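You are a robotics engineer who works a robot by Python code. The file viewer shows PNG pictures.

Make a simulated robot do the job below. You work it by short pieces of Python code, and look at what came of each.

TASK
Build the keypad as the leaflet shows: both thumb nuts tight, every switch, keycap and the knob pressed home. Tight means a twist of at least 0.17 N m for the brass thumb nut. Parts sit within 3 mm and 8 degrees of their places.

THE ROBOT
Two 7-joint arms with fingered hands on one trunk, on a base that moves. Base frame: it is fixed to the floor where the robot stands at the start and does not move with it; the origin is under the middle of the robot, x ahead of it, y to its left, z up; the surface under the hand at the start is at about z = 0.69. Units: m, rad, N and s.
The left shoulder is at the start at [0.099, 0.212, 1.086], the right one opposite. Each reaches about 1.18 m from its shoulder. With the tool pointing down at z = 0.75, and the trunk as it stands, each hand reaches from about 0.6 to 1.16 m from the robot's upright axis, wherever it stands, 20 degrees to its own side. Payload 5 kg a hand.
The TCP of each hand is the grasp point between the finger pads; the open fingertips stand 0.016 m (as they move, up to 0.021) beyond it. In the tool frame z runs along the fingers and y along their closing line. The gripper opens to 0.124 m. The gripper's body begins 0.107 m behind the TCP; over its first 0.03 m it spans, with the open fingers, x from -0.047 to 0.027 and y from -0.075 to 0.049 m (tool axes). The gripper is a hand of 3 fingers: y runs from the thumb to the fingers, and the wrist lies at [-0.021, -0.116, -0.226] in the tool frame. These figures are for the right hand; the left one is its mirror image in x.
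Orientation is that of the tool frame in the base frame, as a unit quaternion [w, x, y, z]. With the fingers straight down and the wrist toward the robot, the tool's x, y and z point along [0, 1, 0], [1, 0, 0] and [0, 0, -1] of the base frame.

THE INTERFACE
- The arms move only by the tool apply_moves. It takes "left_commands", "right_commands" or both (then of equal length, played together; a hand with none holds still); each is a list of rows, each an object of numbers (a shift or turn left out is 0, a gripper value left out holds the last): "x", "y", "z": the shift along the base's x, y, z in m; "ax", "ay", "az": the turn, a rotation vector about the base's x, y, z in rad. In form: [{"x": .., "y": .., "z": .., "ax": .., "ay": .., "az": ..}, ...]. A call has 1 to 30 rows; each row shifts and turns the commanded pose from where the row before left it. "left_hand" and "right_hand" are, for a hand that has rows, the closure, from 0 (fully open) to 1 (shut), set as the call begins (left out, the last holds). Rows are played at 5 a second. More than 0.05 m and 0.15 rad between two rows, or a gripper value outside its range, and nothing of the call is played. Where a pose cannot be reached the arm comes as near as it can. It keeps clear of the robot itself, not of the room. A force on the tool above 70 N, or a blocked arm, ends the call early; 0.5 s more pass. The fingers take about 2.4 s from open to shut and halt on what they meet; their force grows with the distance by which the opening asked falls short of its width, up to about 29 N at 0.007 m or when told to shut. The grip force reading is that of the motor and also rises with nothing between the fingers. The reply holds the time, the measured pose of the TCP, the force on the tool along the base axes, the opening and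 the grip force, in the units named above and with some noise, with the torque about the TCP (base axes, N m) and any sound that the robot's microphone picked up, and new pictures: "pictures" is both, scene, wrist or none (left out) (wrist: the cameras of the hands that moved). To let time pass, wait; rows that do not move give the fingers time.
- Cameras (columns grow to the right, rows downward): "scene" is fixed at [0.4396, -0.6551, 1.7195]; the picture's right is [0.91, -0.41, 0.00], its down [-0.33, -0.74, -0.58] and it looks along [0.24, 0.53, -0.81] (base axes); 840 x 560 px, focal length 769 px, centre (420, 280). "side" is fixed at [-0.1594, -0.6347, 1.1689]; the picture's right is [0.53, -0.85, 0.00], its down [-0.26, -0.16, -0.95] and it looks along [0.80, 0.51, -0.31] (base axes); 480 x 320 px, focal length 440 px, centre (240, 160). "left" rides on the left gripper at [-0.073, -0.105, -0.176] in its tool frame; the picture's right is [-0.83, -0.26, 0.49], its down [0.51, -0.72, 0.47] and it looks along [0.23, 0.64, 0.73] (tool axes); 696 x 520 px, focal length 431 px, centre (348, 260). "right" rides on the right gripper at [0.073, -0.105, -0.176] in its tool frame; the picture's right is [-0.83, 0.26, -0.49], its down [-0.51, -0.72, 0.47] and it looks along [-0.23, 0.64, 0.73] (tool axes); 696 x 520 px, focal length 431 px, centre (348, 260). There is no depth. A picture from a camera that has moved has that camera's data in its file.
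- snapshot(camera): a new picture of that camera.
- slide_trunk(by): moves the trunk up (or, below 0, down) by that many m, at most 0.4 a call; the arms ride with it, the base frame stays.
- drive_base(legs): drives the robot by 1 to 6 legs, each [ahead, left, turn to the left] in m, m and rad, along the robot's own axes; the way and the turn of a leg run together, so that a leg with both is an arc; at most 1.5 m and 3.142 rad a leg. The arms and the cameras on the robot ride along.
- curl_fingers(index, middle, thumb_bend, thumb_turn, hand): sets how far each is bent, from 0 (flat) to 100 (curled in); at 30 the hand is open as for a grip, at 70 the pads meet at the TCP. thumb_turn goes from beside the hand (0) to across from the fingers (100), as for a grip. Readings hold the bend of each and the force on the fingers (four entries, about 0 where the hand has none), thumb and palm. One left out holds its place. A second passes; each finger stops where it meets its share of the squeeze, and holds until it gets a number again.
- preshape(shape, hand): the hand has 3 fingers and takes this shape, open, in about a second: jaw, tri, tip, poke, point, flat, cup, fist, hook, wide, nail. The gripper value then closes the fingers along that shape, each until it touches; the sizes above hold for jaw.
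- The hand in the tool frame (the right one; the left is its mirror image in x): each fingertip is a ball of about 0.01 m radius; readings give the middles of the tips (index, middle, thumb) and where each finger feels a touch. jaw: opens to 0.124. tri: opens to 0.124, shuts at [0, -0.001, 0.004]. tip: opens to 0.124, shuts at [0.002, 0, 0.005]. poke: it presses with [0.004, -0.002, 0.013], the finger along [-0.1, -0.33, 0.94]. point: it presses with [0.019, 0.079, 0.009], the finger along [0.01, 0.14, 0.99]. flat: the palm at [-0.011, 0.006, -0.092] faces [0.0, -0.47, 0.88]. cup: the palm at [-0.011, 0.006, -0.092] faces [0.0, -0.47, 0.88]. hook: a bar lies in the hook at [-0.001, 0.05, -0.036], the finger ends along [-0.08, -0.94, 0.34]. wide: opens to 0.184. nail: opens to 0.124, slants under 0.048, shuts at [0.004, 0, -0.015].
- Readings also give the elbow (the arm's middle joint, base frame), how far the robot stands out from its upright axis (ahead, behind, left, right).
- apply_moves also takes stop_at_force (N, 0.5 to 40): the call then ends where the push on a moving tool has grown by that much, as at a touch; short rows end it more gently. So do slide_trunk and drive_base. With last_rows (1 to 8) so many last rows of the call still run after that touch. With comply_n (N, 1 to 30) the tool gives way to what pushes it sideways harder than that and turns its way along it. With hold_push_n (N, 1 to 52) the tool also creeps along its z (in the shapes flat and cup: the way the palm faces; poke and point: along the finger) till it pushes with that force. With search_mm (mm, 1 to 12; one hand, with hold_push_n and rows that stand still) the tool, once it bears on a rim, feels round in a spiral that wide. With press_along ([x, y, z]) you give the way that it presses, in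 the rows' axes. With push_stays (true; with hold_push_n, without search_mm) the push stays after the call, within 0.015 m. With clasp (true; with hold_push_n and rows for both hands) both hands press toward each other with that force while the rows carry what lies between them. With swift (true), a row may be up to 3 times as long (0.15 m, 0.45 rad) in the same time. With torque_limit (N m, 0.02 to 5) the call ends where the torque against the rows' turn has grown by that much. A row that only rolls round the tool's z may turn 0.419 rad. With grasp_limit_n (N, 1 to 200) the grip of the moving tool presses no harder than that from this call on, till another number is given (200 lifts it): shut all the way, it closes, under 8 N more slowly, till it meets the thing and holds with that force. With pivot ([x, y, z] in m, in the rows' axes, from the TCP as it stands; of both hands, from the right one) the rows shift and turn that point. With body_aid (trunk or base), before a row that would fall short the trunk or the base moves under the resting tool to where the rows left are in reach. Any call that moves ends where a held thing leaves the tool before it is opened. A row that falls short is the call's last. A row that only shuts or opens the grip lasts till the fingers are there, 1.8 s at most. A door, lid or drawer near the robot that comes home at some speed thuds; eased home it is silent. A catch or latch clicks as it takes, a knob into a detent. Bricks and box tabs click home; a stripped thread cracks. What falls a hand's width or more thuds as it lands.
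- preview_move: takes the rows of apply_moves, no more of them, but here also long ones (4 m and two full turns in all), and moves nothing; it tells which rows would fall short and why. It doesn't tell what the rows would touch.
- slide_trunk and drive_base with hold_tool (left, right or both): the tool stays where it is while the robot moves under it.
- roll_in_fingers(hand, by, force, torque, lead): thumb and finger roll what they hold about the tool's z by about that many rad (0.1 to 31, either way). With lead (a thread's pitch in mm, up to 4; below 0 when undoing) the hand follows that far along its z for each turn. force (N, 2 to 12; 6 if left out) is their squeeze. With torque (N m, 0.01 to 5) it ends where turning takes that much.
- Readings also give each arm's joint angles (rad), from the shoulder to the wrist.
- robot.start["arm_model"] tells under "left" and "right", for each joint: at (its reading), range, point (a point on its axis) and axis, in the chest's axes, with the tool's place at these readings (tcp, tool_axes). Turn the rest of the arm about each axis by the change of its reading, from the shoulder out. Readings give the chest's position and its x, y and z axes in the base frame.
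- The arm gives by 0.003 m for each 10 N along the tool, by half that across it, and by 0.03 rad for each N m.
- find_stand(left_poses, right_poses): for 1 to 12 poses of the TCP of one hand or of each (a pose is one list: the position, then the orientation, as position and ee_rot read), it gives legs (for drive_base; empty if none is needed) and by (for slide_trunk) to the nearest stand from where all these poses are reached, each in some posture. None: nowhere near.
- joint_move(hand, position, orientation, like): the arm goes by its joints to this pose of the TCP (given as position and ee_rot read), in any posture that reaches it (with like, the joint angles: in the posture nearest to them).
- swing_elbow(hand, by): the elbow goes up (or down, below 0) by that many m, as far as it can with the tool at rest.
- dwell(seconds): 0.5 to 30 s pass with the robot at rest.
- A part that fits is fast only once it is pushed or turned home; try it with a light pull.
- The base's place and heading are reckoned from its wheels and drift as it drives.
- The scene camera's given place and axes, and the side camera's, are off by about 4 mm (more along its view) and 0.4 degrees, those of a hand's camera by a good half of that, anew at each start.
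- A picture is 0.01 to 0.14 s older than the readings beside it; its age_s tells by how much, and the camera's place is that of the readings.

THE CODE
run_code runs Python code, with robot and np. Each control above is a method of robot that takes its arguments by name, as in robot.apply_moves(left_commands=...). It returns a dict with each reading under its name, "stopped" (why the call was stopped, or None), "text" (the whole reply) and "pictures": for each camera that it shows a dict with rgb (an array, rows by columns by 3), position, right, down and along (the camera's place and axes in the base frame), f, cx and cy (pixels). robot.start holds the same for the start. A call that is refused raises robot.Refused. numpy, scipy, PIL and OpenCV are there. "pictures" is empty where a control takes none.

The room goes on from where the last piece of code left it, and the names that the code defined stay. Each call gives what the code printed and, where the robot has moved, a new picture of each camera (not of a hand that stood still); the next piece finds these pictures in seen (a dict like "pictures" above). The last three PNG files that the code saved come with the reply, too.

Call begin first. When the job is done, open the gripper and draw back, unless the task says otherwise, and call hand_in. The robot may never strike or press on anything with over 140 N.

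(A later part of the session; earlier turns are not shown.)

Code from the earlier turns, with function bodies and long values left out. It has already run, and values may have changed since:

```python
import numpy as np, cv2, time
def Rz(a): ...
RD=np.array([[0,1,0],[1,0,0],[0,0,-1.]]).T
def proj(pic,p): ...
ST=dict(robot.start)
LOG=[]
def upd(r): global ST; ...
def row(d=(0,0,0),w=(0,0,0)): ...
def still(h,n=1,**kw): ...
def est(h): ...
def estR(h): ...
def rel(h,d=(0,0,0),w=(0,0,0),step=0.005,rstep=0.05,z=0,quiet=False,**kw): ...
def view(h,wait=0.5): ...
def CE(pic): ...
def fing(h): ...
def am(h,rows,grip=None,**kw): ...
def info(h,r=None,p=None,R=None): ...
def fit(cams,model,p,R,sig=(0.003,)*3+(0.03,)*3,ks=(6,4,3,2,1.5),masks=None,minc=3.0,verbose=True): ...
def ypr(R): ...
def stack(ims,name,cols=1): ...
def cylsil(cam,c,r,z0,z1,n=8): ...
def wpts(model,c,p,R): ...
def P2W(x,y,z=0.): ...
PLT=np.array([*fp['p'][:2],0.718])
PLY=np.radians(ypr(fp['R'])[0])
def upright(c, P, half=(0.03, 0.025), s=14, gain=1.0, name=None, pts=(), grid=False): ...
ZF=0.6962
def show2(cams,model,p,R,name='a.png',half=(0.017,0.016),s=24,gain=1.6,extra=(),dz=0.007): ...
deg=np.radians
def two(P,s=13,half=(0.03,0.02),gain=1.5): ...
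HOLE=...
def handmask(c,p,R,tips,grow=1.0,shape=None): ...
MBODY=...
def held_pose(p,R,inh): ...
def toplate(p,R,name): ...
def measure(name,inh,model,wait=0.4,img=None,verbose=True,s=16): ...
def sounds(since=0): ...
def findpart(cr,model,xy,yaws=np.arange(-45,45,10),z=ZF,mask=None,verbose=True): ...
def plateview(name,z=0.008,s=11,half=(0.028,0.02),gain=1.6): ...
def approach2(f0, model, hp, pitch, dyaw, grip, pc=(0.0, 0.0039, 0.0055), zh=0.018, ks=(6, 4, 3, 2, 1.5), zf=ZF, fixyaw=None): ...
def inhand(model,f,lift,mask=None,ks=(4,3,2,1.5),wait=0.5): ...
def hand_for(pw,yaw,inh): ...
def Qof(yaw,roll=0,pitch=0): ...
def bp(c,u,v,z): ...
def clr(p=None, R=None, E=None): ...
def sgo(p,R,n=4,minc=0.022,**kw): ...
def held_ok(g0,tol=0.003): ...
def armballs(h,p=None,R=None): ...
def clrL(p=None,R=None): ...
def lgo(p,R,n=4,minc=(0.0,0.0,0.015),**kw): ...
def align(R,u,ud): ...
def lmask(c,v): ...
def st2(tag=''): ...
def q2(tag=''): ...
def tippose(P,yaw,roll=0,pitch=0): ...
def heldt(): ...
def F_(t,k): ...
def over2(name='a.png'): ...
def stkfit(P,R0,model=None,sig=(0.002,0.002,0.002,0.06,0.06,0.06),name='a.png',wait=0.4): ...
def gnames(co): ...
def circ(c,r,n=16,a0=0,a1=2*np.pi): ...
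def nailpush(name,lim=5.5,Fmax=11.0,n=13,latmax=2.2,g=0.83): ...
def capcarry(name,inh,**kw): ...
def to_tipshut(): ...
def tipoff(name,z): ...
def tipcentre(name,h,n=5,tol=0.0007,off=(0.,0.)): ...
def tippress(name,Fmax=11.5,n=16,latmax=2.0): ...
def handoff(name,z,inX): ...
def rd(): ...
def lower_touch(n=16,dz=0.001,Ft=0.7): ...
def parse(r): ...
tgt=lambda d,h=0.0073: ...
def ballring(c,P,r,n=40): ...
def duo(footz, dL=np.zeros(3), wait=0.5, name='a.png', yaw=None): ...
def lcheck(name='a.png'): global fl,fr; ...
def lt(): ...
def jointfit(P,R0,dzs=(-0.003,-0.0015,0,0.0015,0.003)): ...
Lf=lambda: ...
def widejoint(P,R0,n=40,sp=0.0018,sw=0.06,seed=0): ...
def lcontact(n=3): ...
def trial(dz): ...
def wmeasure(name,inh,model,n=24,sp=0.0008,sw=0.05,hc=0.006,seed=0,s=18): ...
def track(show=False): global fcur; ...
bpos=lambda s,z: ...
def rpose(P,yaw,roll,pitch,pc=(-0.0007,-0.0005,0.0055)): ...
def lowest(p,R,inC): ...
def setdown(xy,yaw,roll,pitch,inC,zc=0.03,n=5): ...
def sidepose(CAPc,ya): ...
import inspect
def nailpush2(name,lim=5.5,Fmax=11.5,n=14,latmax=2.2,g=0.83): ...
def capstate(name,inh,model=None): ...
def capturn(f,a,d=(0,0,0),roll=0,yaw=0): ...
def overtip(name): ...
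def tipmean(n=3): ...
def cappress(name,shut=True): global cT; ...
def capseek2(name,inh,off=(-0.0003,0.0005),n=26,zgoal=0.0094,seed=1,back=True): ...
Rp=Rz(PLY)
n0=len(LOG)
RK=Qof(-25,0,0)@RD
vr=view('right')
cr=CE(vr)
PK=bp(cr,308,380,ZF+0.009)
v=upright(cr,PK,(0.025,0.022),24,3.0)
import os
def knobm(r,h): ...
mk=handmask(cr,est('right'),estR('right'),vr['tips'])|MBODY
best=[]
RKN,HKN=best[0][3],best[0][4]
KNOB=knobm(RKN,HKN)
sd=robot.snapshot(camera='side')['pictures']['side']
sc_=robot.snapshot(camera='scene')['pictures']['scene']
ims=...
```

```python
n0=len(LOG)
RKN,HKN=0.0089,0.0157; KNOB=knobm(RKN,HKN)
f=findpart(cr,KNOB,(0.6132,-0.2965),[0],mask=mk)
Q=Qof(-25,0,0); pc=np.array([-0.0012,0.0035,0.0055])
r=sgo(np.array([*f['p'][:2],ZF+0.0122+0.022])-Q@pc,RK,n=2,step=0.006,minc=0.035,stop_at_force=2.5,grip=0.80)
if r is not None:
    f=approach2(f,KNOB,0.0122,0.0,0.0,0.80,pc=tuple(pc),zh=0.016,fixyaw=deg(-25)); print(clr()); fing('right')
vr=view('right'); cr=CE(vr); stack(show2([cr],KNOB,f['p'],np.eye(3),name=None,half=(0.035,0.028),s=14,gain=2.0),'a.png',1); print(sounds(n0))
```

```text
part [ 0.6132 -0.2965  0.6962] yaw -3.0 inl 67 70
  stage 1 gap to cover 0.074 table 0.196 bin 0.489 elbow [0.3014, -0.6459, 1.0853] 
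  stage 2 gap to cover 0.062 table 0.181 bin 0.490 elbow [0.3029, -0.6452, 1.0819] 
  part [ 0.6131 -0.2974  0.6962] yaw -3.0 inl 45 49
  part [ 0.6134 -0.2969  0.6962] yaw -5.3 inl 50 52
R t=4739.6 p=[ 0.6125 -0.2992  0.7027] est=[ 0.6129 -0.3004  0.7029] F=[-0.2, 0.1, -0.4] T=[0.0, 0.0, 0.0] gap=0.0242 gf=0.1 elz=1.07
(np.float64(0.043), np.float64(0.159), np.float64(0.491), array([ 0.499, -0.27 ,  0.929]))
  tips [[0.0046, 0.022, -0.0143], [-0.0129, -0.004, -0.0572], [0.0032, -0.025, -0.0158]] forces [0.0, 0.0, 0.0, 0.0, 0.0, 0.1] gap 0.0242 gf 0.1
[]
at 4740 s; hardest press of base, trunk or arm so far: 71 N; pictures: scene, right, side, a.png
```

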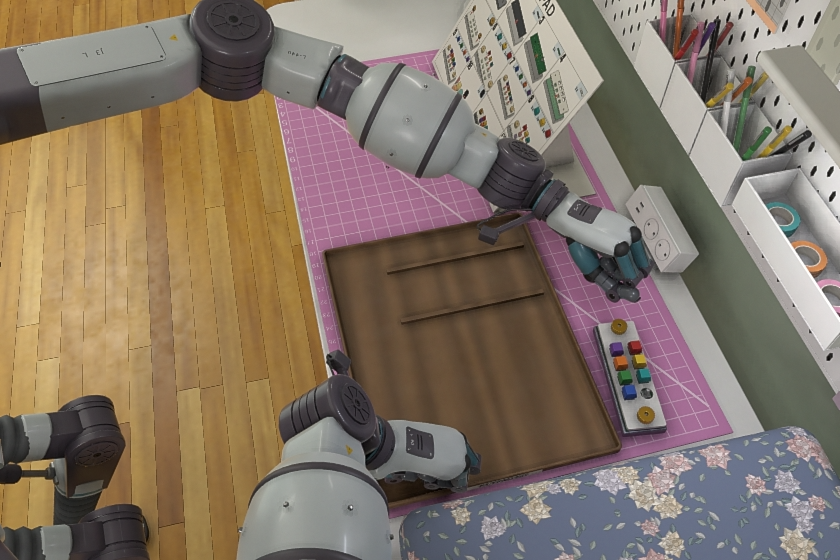

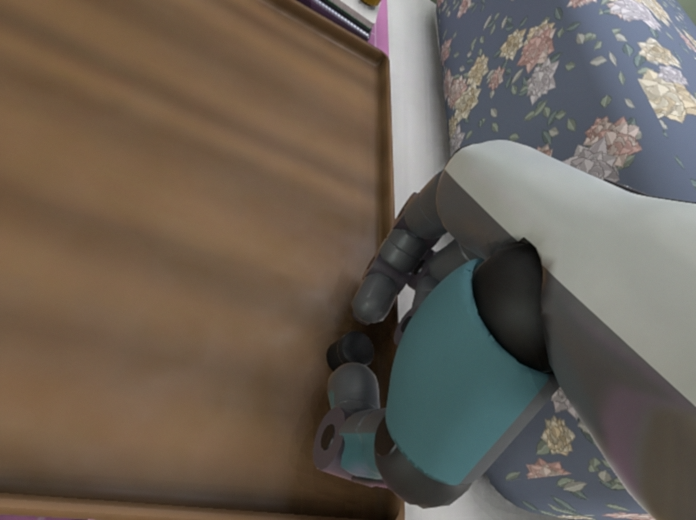

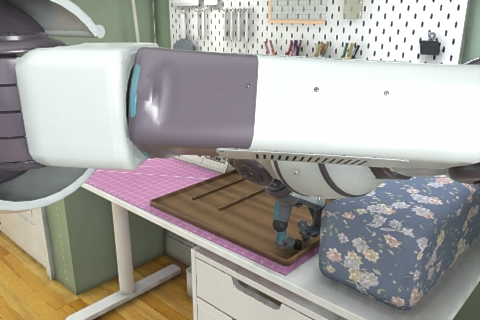

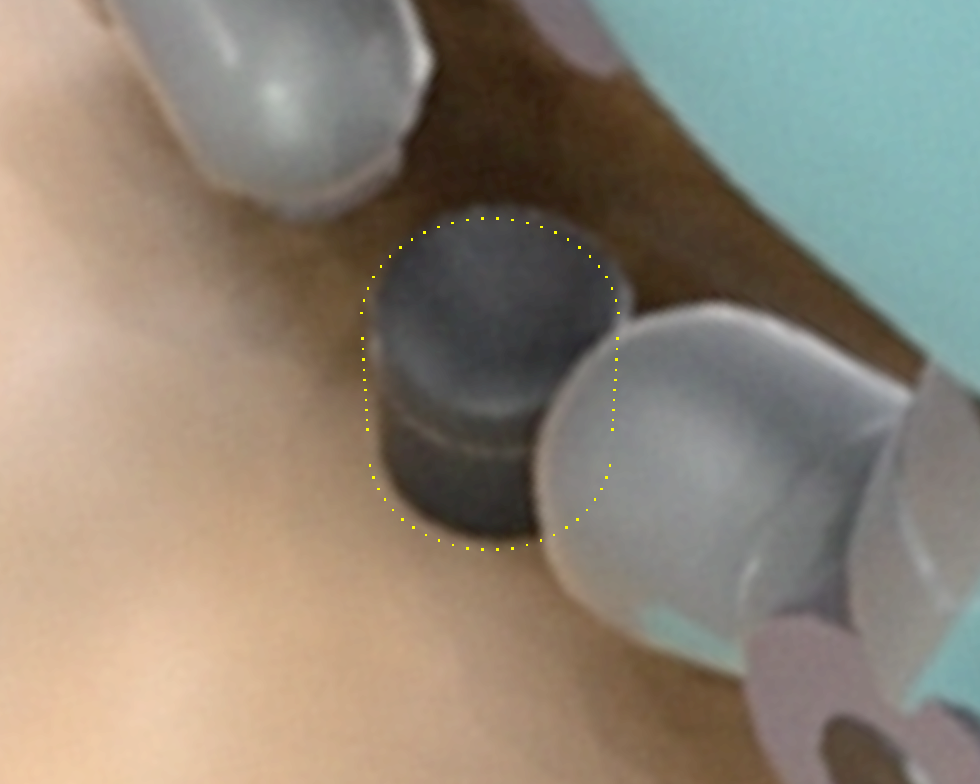

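```python
n0=len(LOG)
def knobrel(f):
    vr=view('right'); cr=CE(vr); p,R=est('right'),estR('right'); mk=handmask(cr,p,R,vr['tips'])|MBODY
    g=findpart(cr,KNOB,f['p'],[0],mask=mk); e=(R@RD.T).T@(g['p']-p); print('  knob in hand frame',np.round(e*1000,1)); return g,e
f,e=knobrel(f)
for i in range(2):
    d=e[:2]-np.array([-0.0014,0.0035])
    if np.abs(d).max()<0.0007: break
    am('right',[row(Q@np.array([*d,0])*0.8)]); f,e=knobrel(f)
still('right',3,grip=0.85); p0=est('right')
r=still('right',8,grip=1.0,grasp_limit_n=3); info('right',r); fing('right')
vr=view('right',0); i1=upright(CE(vr),f['p']+[0,0,0.01],(0.028,0.022),14,2.0)['im']
if min(ST['right_finger forces'][0],ST['right_finger forces'][4])>1.5:
    rel('right',(0,0,0.005),step=0.002,quiet=True); fing('right')
inh=inhand(KNOB,f,est('right')[2]-p0[2])
vr=view('right',0); i2=upright(CE(vr),f['p']+[0,0,0.015],(0.028,0.022),14,2.0)['im']
stack([i1,i2],'a.png',2); print(sounds(n0))
```

```text
part [ 0.613  -0.2981  0.6962] yaw -6.7 inl 44 52
  knob in hand frame [-0.9  2.1 -6.7]
  part [ 0.6137 -0.2976  0.6962] yaw 4.1 inl 51 54
  knob in hand frame [-0.9  4.2 -6.7]
  part [ 0.613  -0.2976  0.6962] yaw -3.4 inl 48 52
  knob in hand frame [-2.   3.2 -6.5]
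R t=4746.0 p=[ 0.6135 -0.3009  0.7023] est=[ 0.6134 -0.3013  0.7027] F=[0.0, -0.3, 1.3] T=[-0.02, 0.01, 0.03] gap=0.0097 gf=2.9 elz=1.07 |left_mean force: [0.03, -0.11, -0.14] |right_mean force: [-0.05, 0.03, 0.62] |right_touch: [[0.0039, 0.0081, -0.0083], None, [0.0026, -0.0086, -0.01]] |hardest press of base, trunk or arm so far: 71 N |stops so far: 1
  tips [[0.0059, 0.0142, -0.0133], [-0.0139, -0.0047, -0.0642], [0.0027, -0.0176, -0.0152]] forces [2.9, 0.0, 0.0, 0.0, 3.0, 0.1] gap 0.0097 gf 2.9
  tips [[0.0059, 0.0142, -0.0133], [-0.0139, -0.0047, -0.0642], [0.0032, -0.0167, -0.016]] forces [2.0, 0.0, 0.0, 0.1, 2.1, 0.1] gap 0.0095 gf 2.8
  in hand [-1.4  4.6 -6.5] yaw 21.5 tilt [-0.6  0.6] inl 31 38
[]
at 4747 s; hardest press of base, trunk or arm so far: 71 N; pictures: scene, right, side, a.png
```

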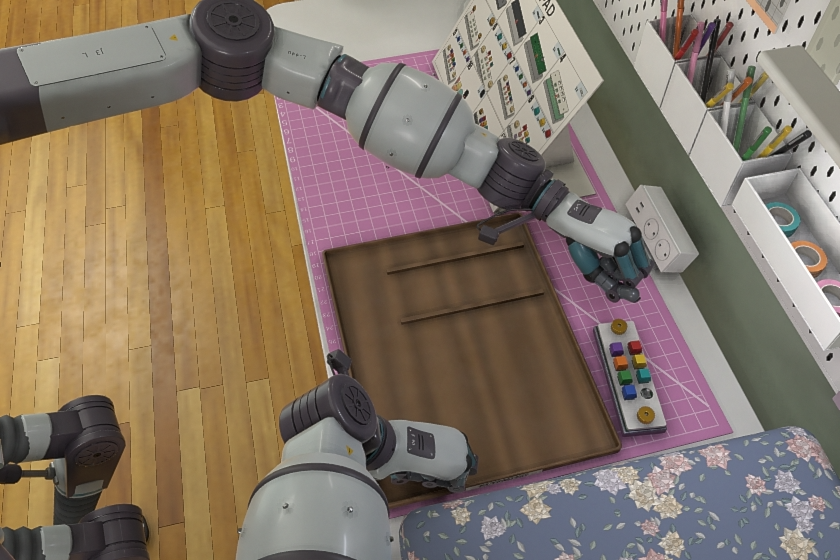

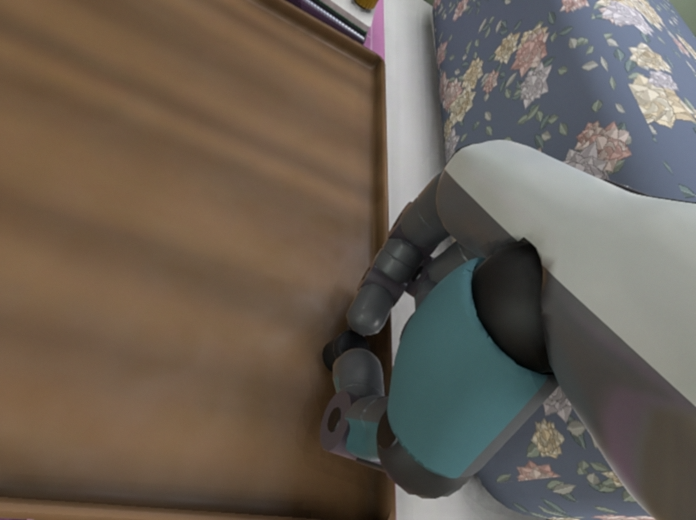

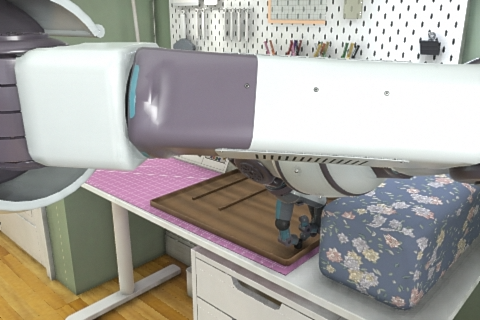

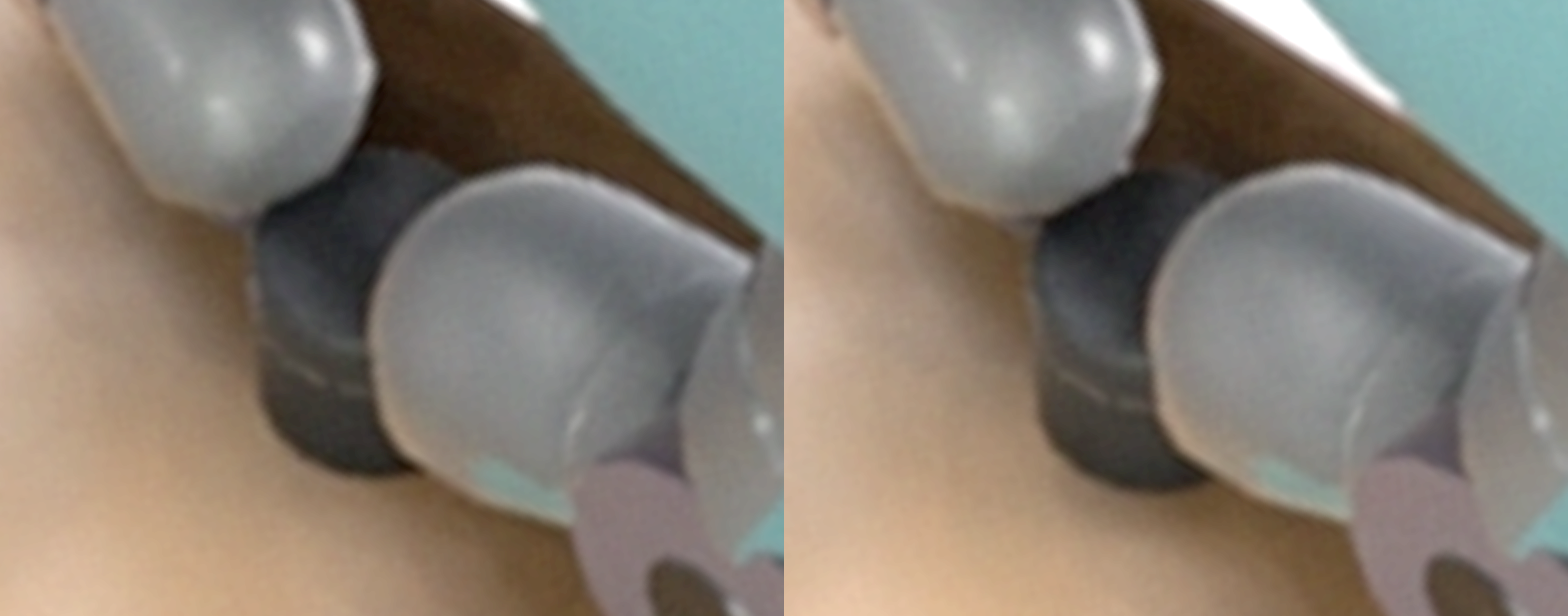

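```python
n0=len(LOG); ims=[]
for i in range(3):
    vr=view('right',1.5); print(ST['right_touch'],ST['right_finger_gap'],ST['right_finger forces'],ST['right_mean force'])
    ims.append(upright(CE(vr),f['p']+[0,0,0.015],(0.02,0.02),14,2.0)['im'])
stack(ims,'a.png',3); print(sounds(n0))
```

```text
[[0.0038, 0.0079, -0.0065], None, [0.0023, -0.0087, -0.0062]] 0.0095 [2.1, 0.1, 0.0, 0.0, 2.1, 0.0] [0.01, 0.01, -0.15]
[[0.0036, 0.0077, -0.0069], None, [0.0028, -0.0091, -0.0064]] 0.0095 [2.0, 0.0, 0.1, 0.0, 2.0, 0.0] [0.01, -0.13, -0.11]
[[0.004, 0.0073, -0.0072], None, [0.0021, -0.0093, -0.0051]] 0.0095 [2.0, 0.0, 0.0, 0.0, 1.9, 0.1] [0.13, 0.02, -0.2]
[]
at 4752 s; hardest press of base, trunk or arm so far: 71 N; pictures: scene, side, a.png
```

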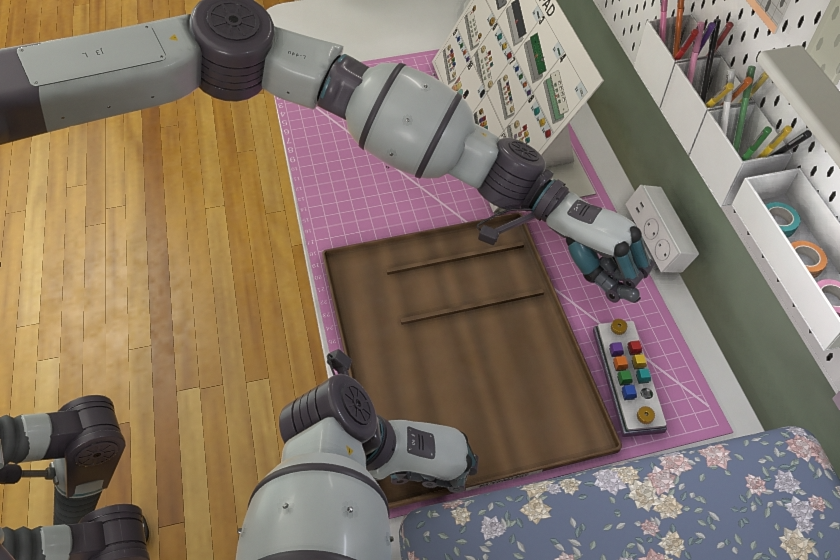

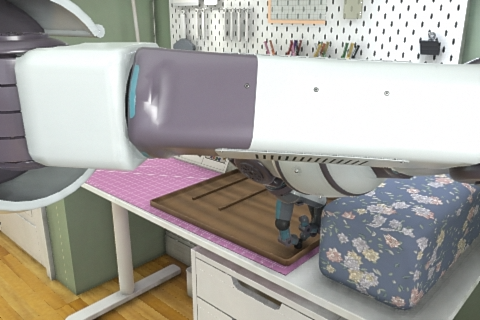

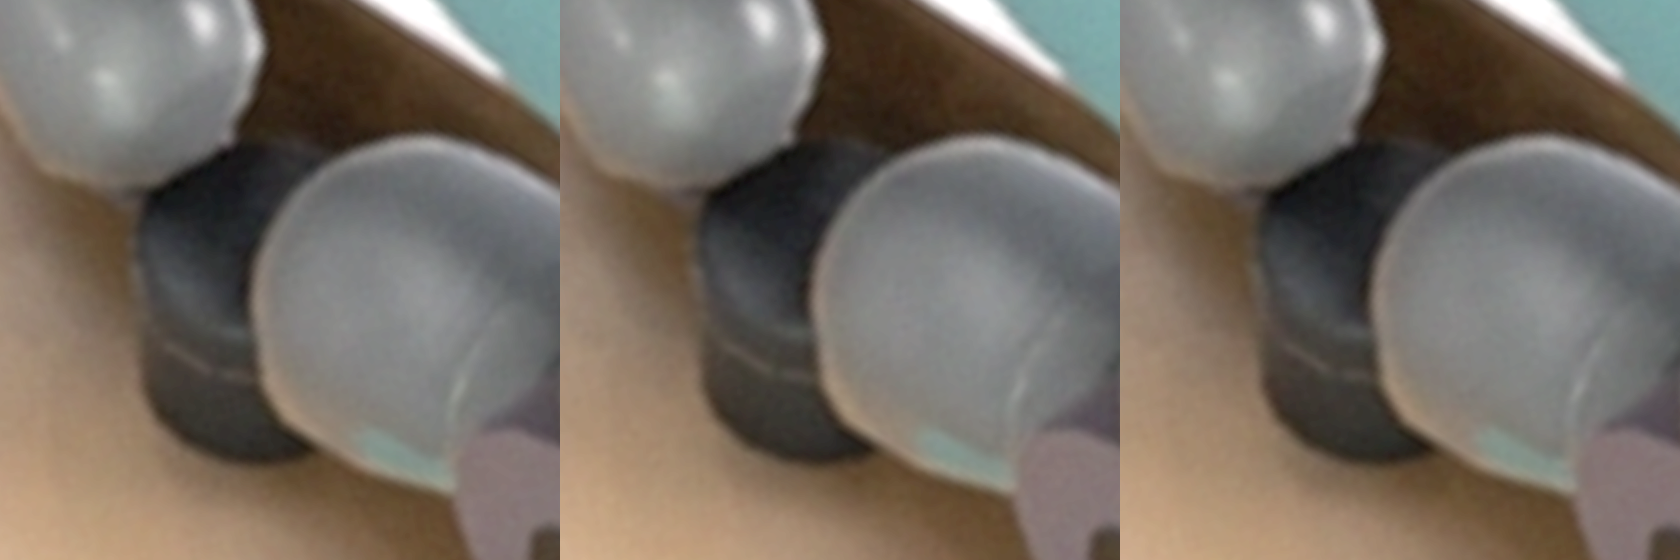

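```python
n0=len(LOG); g0=ST['right_finger_gap']
p=est('right'); print(p)
r=sgo(np.array([0.635,-0.265,p[2]+0.003]),RK,n=2,step=0.006,minc=0.03,stop_at_force=3); print(held_ok(g0))
r=sgo(np.array([0.80,-0.235,p[2]+0.004]),RK,n=3,step=0.01,minc=0.03); print(held_ok(g0),ST['right_touch'],clrL())
print(sounds(n0))
```

```text
[ 0.6135 -0.3012  0.7075]
  stage 1 gap to cover 0.046 table 0.165 bin 0.484 elbow [0.3274, -0.6337, 1.0718] 
  stage 2 gap to cover 0.052 table 0.166 bin 0.476 elbow [0.3501, -0.623, 1.0782] 
   gap 0.0095 1.9 2.0 held
True
  stage 1 gap to cover 0.056 table 0.167 bin 0.424 elbow [0.3848, -0.5987, 1.0778] 
  stage 2 gap to cover 0.063 table 0.168 bin 0.372 elbow [0.4135, -0.5738, 1.0851] 
  stage 3 gap to cover 0.070 table 0.168 bin 0.321 elbow [0.4428, -0.5493, 1.0807] 
   gap 0.0095 1.9 1.9 held
True [[0.0043, 0.008, -0.0067], None, [0.003, -0.0089, -0.0055]] (0.116, 0.004, 0.071, array([0.888, 0.018, 0.884]))
[]
at 4759 s; hardest press of base, trunk or arm so far: 71 N; pictures: scene, right, side
```

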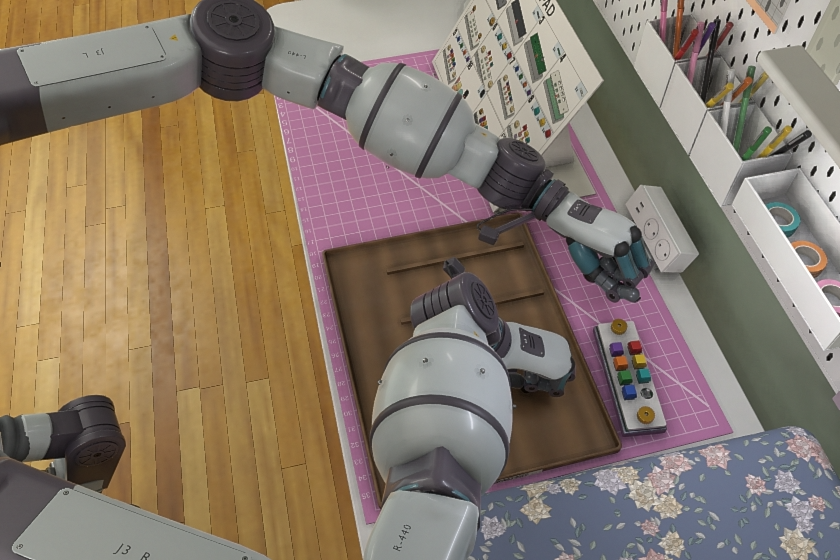

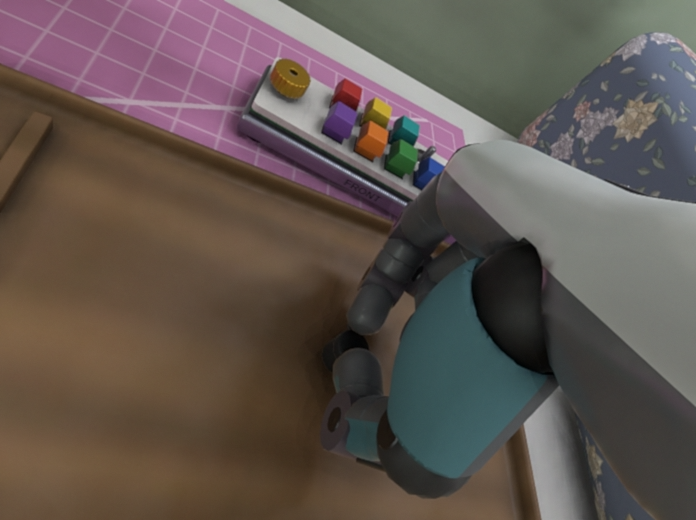

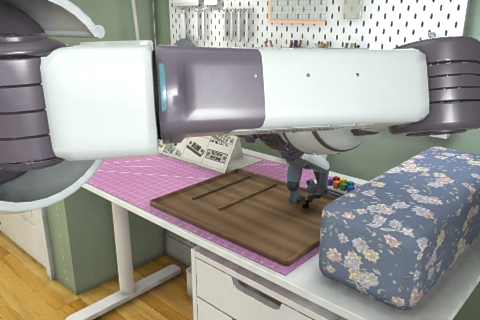

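```python
n0=len(LOG)
vl=view('left',0); cl=CE(vl)
for P in ([0.85,-0.26,0.72],[0.87,-0.27,0.725],[0.88,-0.28,0.73]): print(P,proj(cl,np.array(P)))
r=sgo(np.array([0.868,-0.275,0.726]),RK,n=2,step=0.008,minc=0.03,stop_at_force=3); print(held_ok(g0),ST['right_touch'],clrL())
vr=view('right'); vl=view('left',0); pk,Rk=held_pose(est('right'),estR('right'),inh); print(proj(CE(vl),pk))
stack(show2([CE(vr),CE(vl)],KNOB,pk,Rk,name=None,half=(0.026,0.022),s=15,gain=2.4,dz=0.010),'a.png',2); print(sounds(n0))
```

```text
[0.85, -0.26, 0.72] [760.173  343.9766]
[0.87, -0.27, 0.725] [693.0129 330.4593]
[0.88, -0.28, 0.73] [662.1859 314.5983]
  stage 1 gap to cover 0.072 table 0.175 bin 0.283 elbow [0.4467, -0.5425, 1.0826] 
  stage 2 gap to cover 0.075 table 0.181 bin 0.245 elbow [0.453, -0.5362, 1.0858] 
   gap 0.0095 1.8 2.0 held
True [[0.004, 0.0081, -0.006], None, [0.0031, -0.0089, -0.0059]] (0.116, 0.004, 0.069, array([0.888, 0.018, 0.884]))
[702.2425 340.6869]
[]
at 4764 s; hardest press of base, trunk or arm so far: 71 N; pictures: scene, right, side, a.png
```

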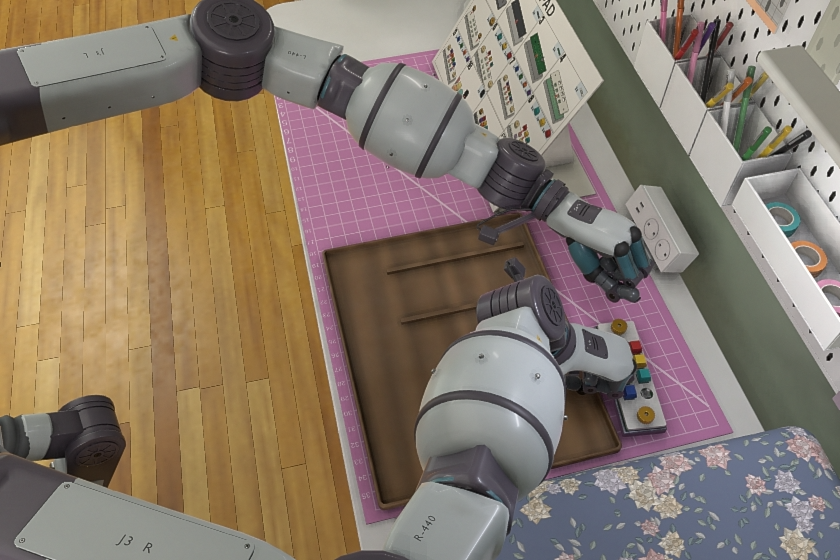

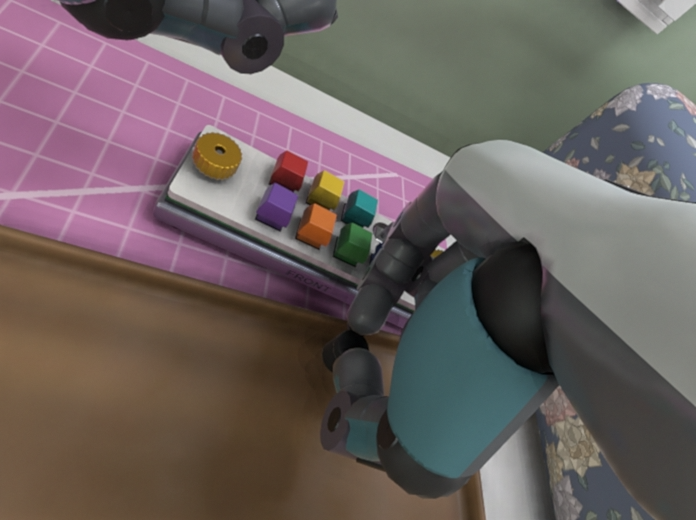

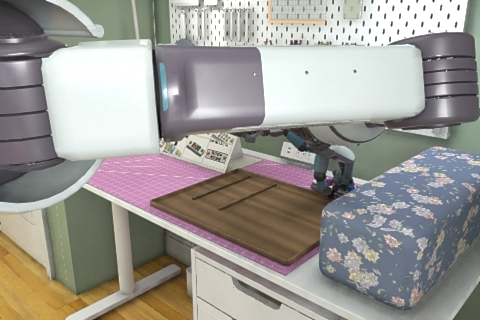

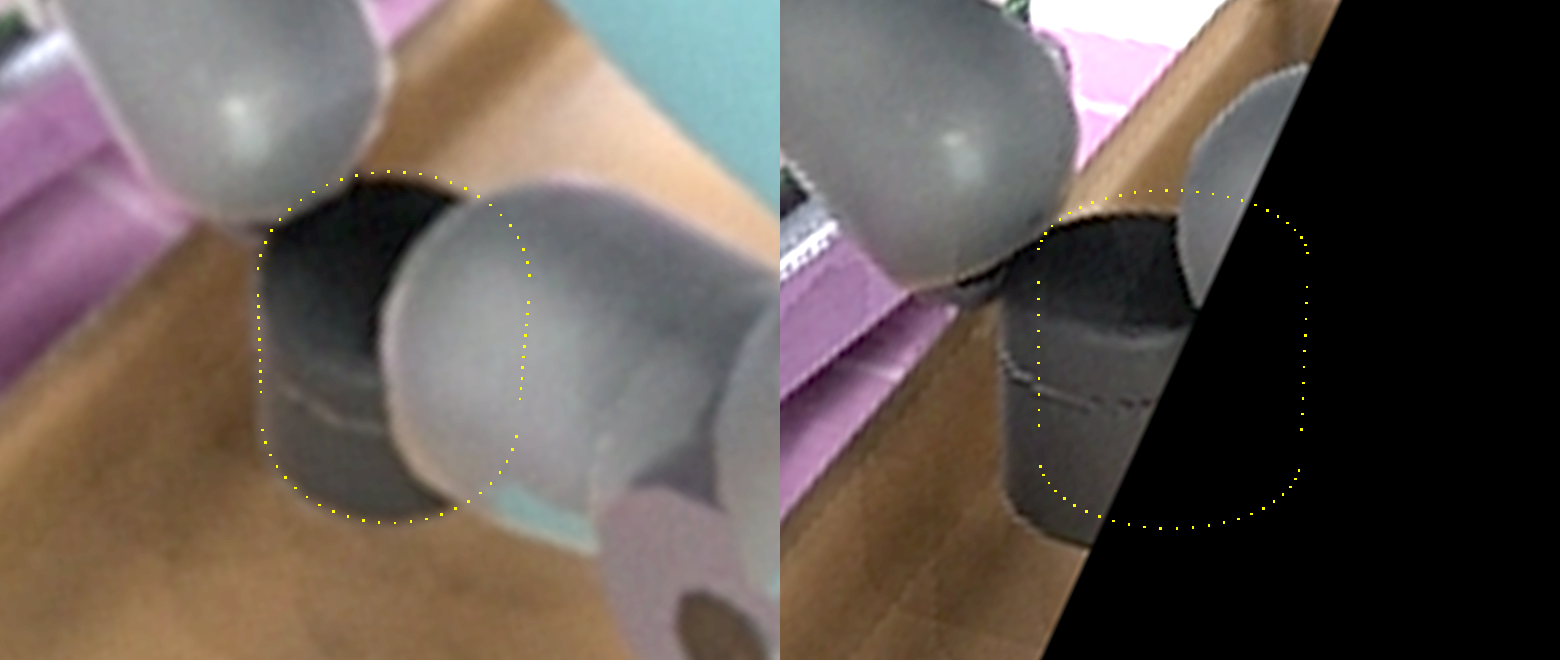

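```python
n0=len(LOG)
inh['p']=np.array([-0.0012,0.0040,-0.0076]); inh['yaw']=deg(5); inh['R']=Rz(deg(5)); inh['pitch']=0.0
rel('right',(-0.003,0,0.036),step=0.005,quiet=True); print(held_ok(g0))
p,R=hand_for(P2W(*HOLE['knob'],0.034),PLY,inh); print(p,clr(p,R))
r=sgo(p,R,n=3,step=0.008,minc=0.03,stop_at_force=3); print(held_ok(g0),clrL())
f=measure('knob',inh,KNOB,wait=0.6,verbose=True)
def shaftm(r=0.003,z0=0.002,z1=0.0115):
    return lambda cam,ci=0: cylsil(cam,np.zeros(3),r,z0,z1,10)
P=P2W(*HOLE['knob'],0.0)
ims=[upright(c_,P+[0,0,0.022],(0.026,0.032),14,1.6,pts=[wpts(KNOB,c_,f['p'],f['R']),wpts(shaftm(),c_,P,np.eye(3))])['im'] for c_ in f['cams']]
stack(ims,'a.png',2); print(sounds(n0))
```

```text
gap 0.0095 1.8 1.9 held
True
[ 0.953  -0.3208  0.7596] (np.float64(0.095), np.float64(0.216), np.float64(0.151), array([ 0.838, -0.294,  0.986]))
  stage 1 gap to cover 0.100 table 0.217 bin 0.214 elbow [0.4554, -0.5364, 1.0977] 
  stage 2 gap to cover 0.098 table 0.216 bin 0.182 elbow [0.4585, -0.5282, 1.0967] 
  stage 3 gap to cover 0.097 table 0.215 bin 0.151 elbow [0.4717, -0.5178, 1.097] 
   gap 0.0095 1.8 1.9 held
True (0.116, 0.004, 0.062, array([0.888, 0.018, 0.884]))
  by hand [ 2.27 -1.71 32.89] [-0.1 -0.3 -0.1] | seen [ 2.48 -1.18 33.39] [-0.2 -2.2  0.1] inl 77 78 plate inl [543, 557] F [0.32, 0.4, -0.18]
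[]
at 4772 s; hardest press of base, trunk or arm so far: 71 N; pictures: scene, right, side, a.png
```

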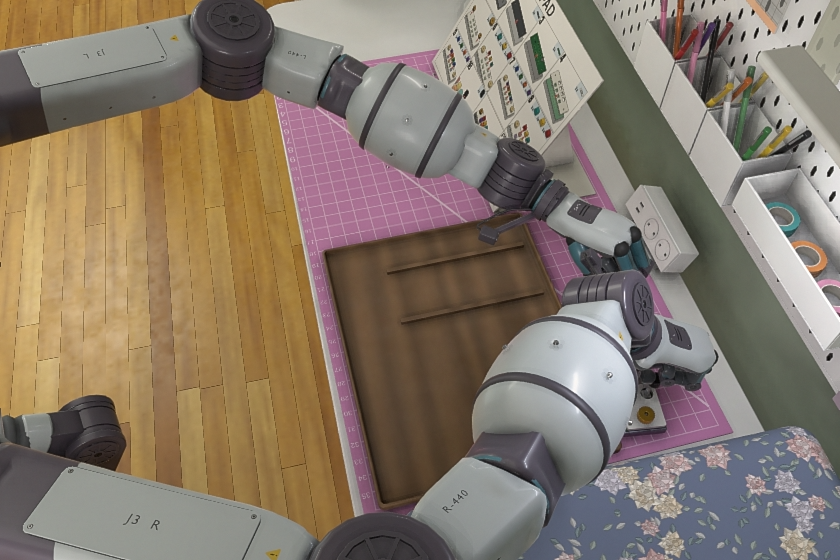

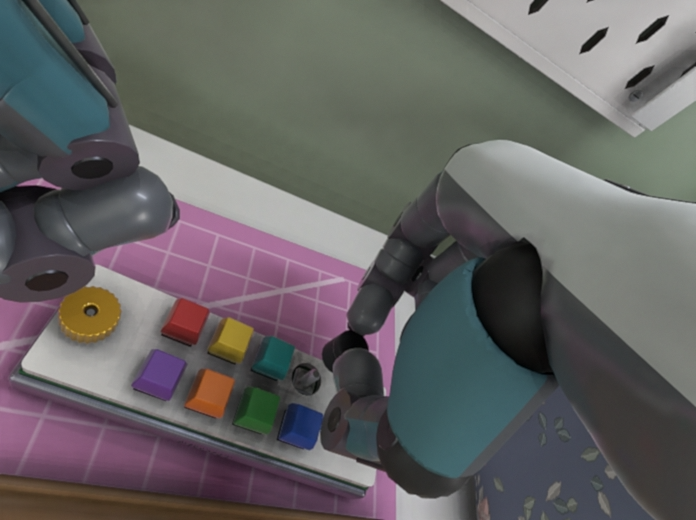

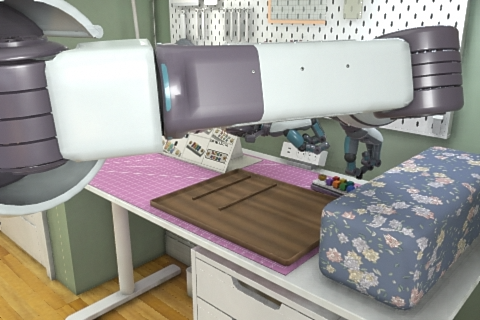

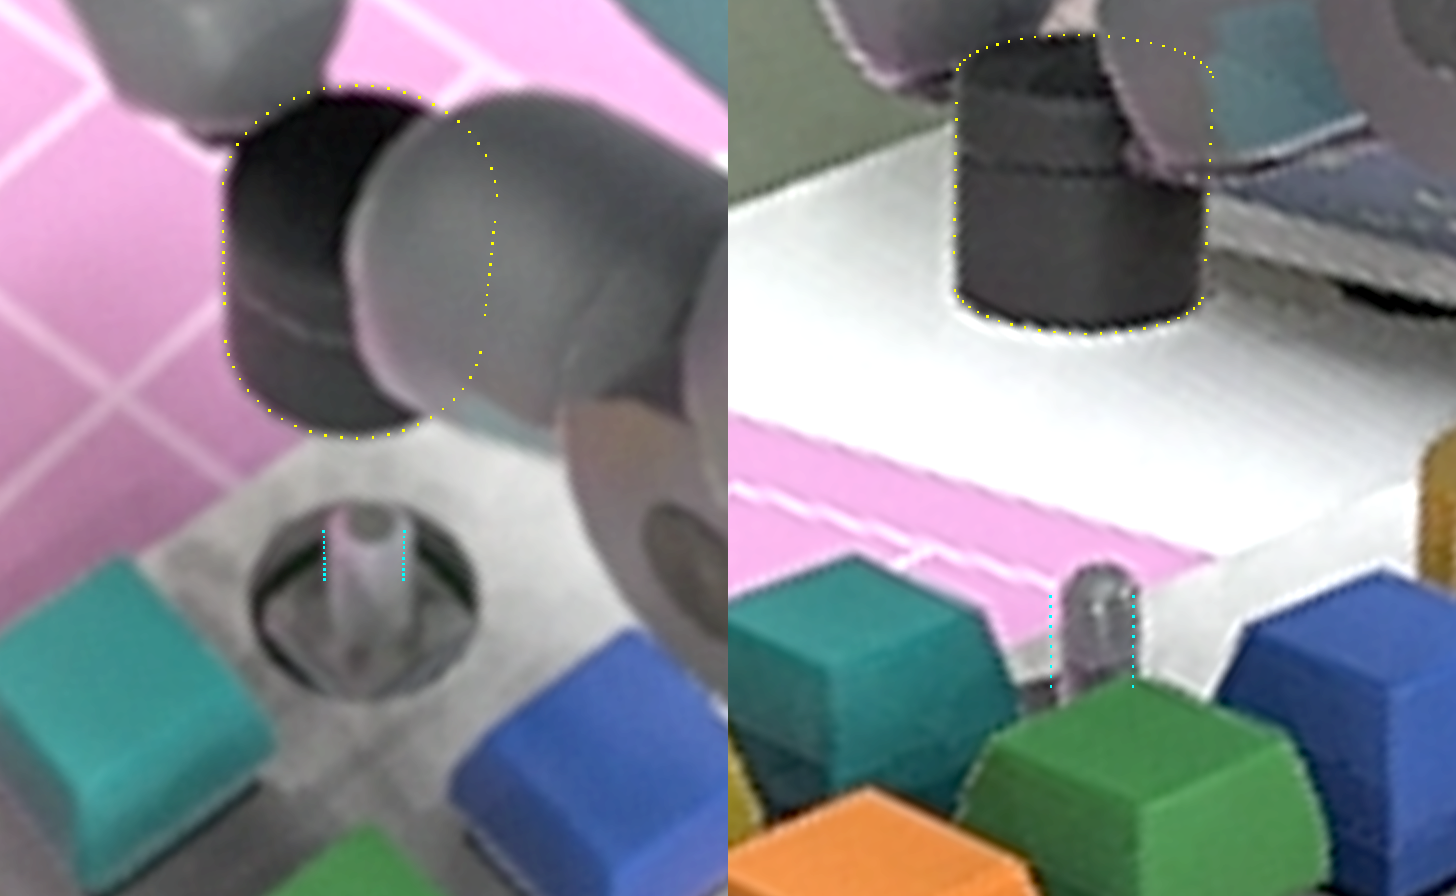

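```python
vs=[upright(c_,P+[0,0,0.012],(0.011,0.011),36,1.7) for c_ in f['cams']]
def shaft2(r=0.003,h=0.0134,rt=0.0018,ch=0.0015):
    def m(cam,ci=0):
        a=np.arctan2(cam[1],cam[0]); el=np.arctan2(cam[2],np.linalg.norm(cam[:2]))
        out=cylsil(cam,np.zeros(3),r,0.003 if ci==0 else 0.007,h-ch-0.0003,10)
        if ci==0: out+=[circ((0,0,h),rt,14)]
        else: out+=[circ((0,0,h),rt,8,a+np.pi-1.0,a+np.pi+1.0)]
        return out
    return m
g=fit(f['cams'],shaft2(),P+Rp@np.array([-0.0005,-0.0003,0]),np.eye(3),sig=(0.001,0.001,0.001,0.001,0.001,0.001),ks=(2,1.5,1.2),verbose=False)
print(toplate(g['p'],g['R'],'knob')[0],g['inl'],g['n'],g['sd']*1000)
ims=[upright(c_,P+[0,0,0.012],(0.011,0.011),36,1.7,pts=[g['p']+np.vstack(shaft2()(c_['position']-g['p'],i))[:,:3]])['im'] for i,c_ in enumerate(f['cams'])]
stack(ims,'a.png',2)
for c_ in f['cams']: print(np.round(Rp.T@(c_['position']-P),3))
```

```text
[-0.66 -0.1  -0.95] 61 62 [0.1606 0.2591 0.2912 0.9998 0.9996 1.    ]
[-0.094  0.079  0.218]
[-0.197  0.198  0.137]
at 4772 s; hardest press of base, trunk or arm so far: 71 N; pictures: a.png
```

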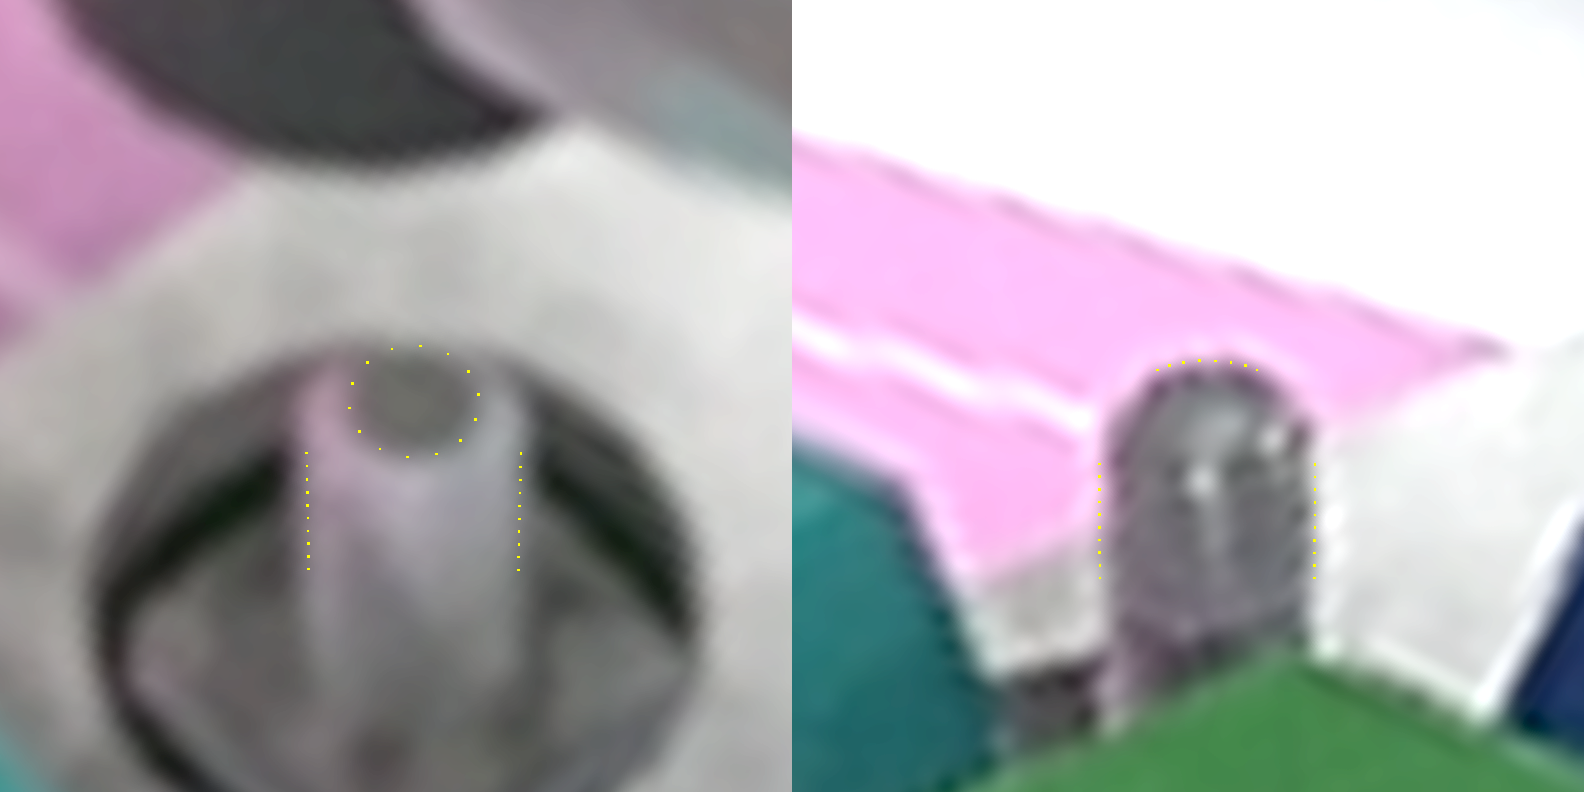

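```python
KO=np.array([-0.0007,-0.0001])
def knobstate(inh):
    f=measure('knob',inh,KNOB,wait=0.6,verbose=False); F=np.array(ST['right_mean force']); Q=f['Rt']@RD.T
    if f['inl']>0.6*f['n']:
        inh['p']=0.5*inh['p']+0.5*Q.T@(f['p']-f['pt']); a=ypr(f['R']); inh['R']=Q.T@Rz(PLY)@Rz(-deg(a[0]))@f['R'] if abs(a[0]-np.degrees(PLY))>20 else Q.T@f['R']
    f['F']=Rz(PLY).T@F; f['e']=Rz(PLY).T@((f['p']+f['pt']+Q@inh['p'])/2-P2W(*(np.array(HOLE['knob'])+KO)))
    print('   seen',*toplate(f['p'],f['R'],'knob'),f['inl'],f['n'],'F',np.round(f['F'],1),ST['right_finger_gap'],ST['right_finger forces'][0],ST['right_finger forces'][4],'hand z %.1f'%((f['pt'][2]-PLT[2])*1000))
    return f
def knobseek(inh,zgoal=0.0078,n=30):
    g0=ST['right_finger_gap']; why='steps'; n0=len(LOG)
    for j in range(n):
        f=knobstate(inh); F=f['F']; e=f['e']
        if sounds(n0): why='sound'; break
        if abs(ST['right_finger_gap']-g0)>0.003: why='slipped'; break
        if np.linalg.norm(e[:2])>0.005 or f['inl']<0.35*f['n']: why='lost'; break
        if F[2]>1.2 or np.abs(F).max()>1.8: why='force'; break
        if e[2]<zgoal: why='down'; break
        if e[2]<0.0112:
            d=np.array([*np.clip(F[:2]*0.0005*(np.abs(F[:2])>0.55),-0.0006,0.0006),-0.0008])
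        else:
            d=-e*0.55; far=np.abs(e[:2]).max()>0.00065
            d[2]=-min(0.004,max(0.0008,(e[2]-0.014)*0.5)) if (e[2]>0.0152 or not far) else 0
        r=am('right',[row(Rz(PLY)@d)])
        if r['stopped']: why='stopped'; break
    print('  seek ends:',why); f['why']=why; return f
n0=len(LOG)
f=knobseek(inh)
print(sounds(n0)); stack(plateview('knob',0.016,14,(0.028,0.022)),'a.png',2)
```

```text
seen [ 2.47 -1.21 33.38] [-0.3 -2.4 -0. ] 77 78 F [ 0.3  0.  -0.2] 0.0095 1.7 1.9 hand z 40.5
   seen [ 1.2   0.06 29.69] [-0.4 -3.1 -0.4] 75 76 F [ 0.3 -0.1 -0.1] 0.0095 1.8 1.9 hand z 36.6
   seen [ 0.19  0.14 26.34] [-0.5 -3.2 -0.7] 75 76 F [ 0.3 -0.1  0. ] 0.0095 1.8 1.8 hand z 33.2
   seen [-0.75  1.33 22.31] [-0.6 -3.4 -0.8] 73 76 F [-0.2 -0.1  0. ] 0.0095 1.9 1.9 hand z 29.1
   seen [-0.7  -0.21 18.51] [-0.7 -3.6 -0.9] 74 75 F [ 0.4 -0.4  0. ] 0.0095 1.8 1.9 hand z 25.4
   seen [-0.6  -0.32 16.34] [-0.8 -3.8 -1.2] 76 76 F [ 0.1 -0.2  0.1] 0.0095 1.8 1.9 hand z 23.5
   seen [-0.57  0.7  15.04] [-0.8 -4.  -1.5] 79 79 F [ 0.5  0.2 -0.1] 0.0095 1.9 1.9 hand z 22.0
   seen [ 0.33 -0.4  15.05] [-1.  -4.1 -1.4] 77 78 F [-0.2  0.1  0.3] 0.0095 1.8 1.9 hand z 22.0
   seen [-0.67 -0.35 14.04] [-1.1 -4.1 -1.6] 77 78 F [-0.2  0.  -0.2] 0.0095 1.9 2.0 hand z 20.9
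   seen [-0.65 -0.36 12.99] [-1.2 -4.  -1.5] 75 79 F [ 0.2 -0.1  0.2] 0.0095 1.9 1.9 hand z 20.0
   seen [-0.71 -0.36 13.1 ] [-1.4 -4.1 -1.7] 71 75 F [0.1 0.3 0. ] 0.0095 1.8 1.9 hand z 20.0
  seek ends: stopped
[]
at 4784 s; hardest press of base, trunk or arm so far: 71 N; pictures: scene, right, side, a.png
```

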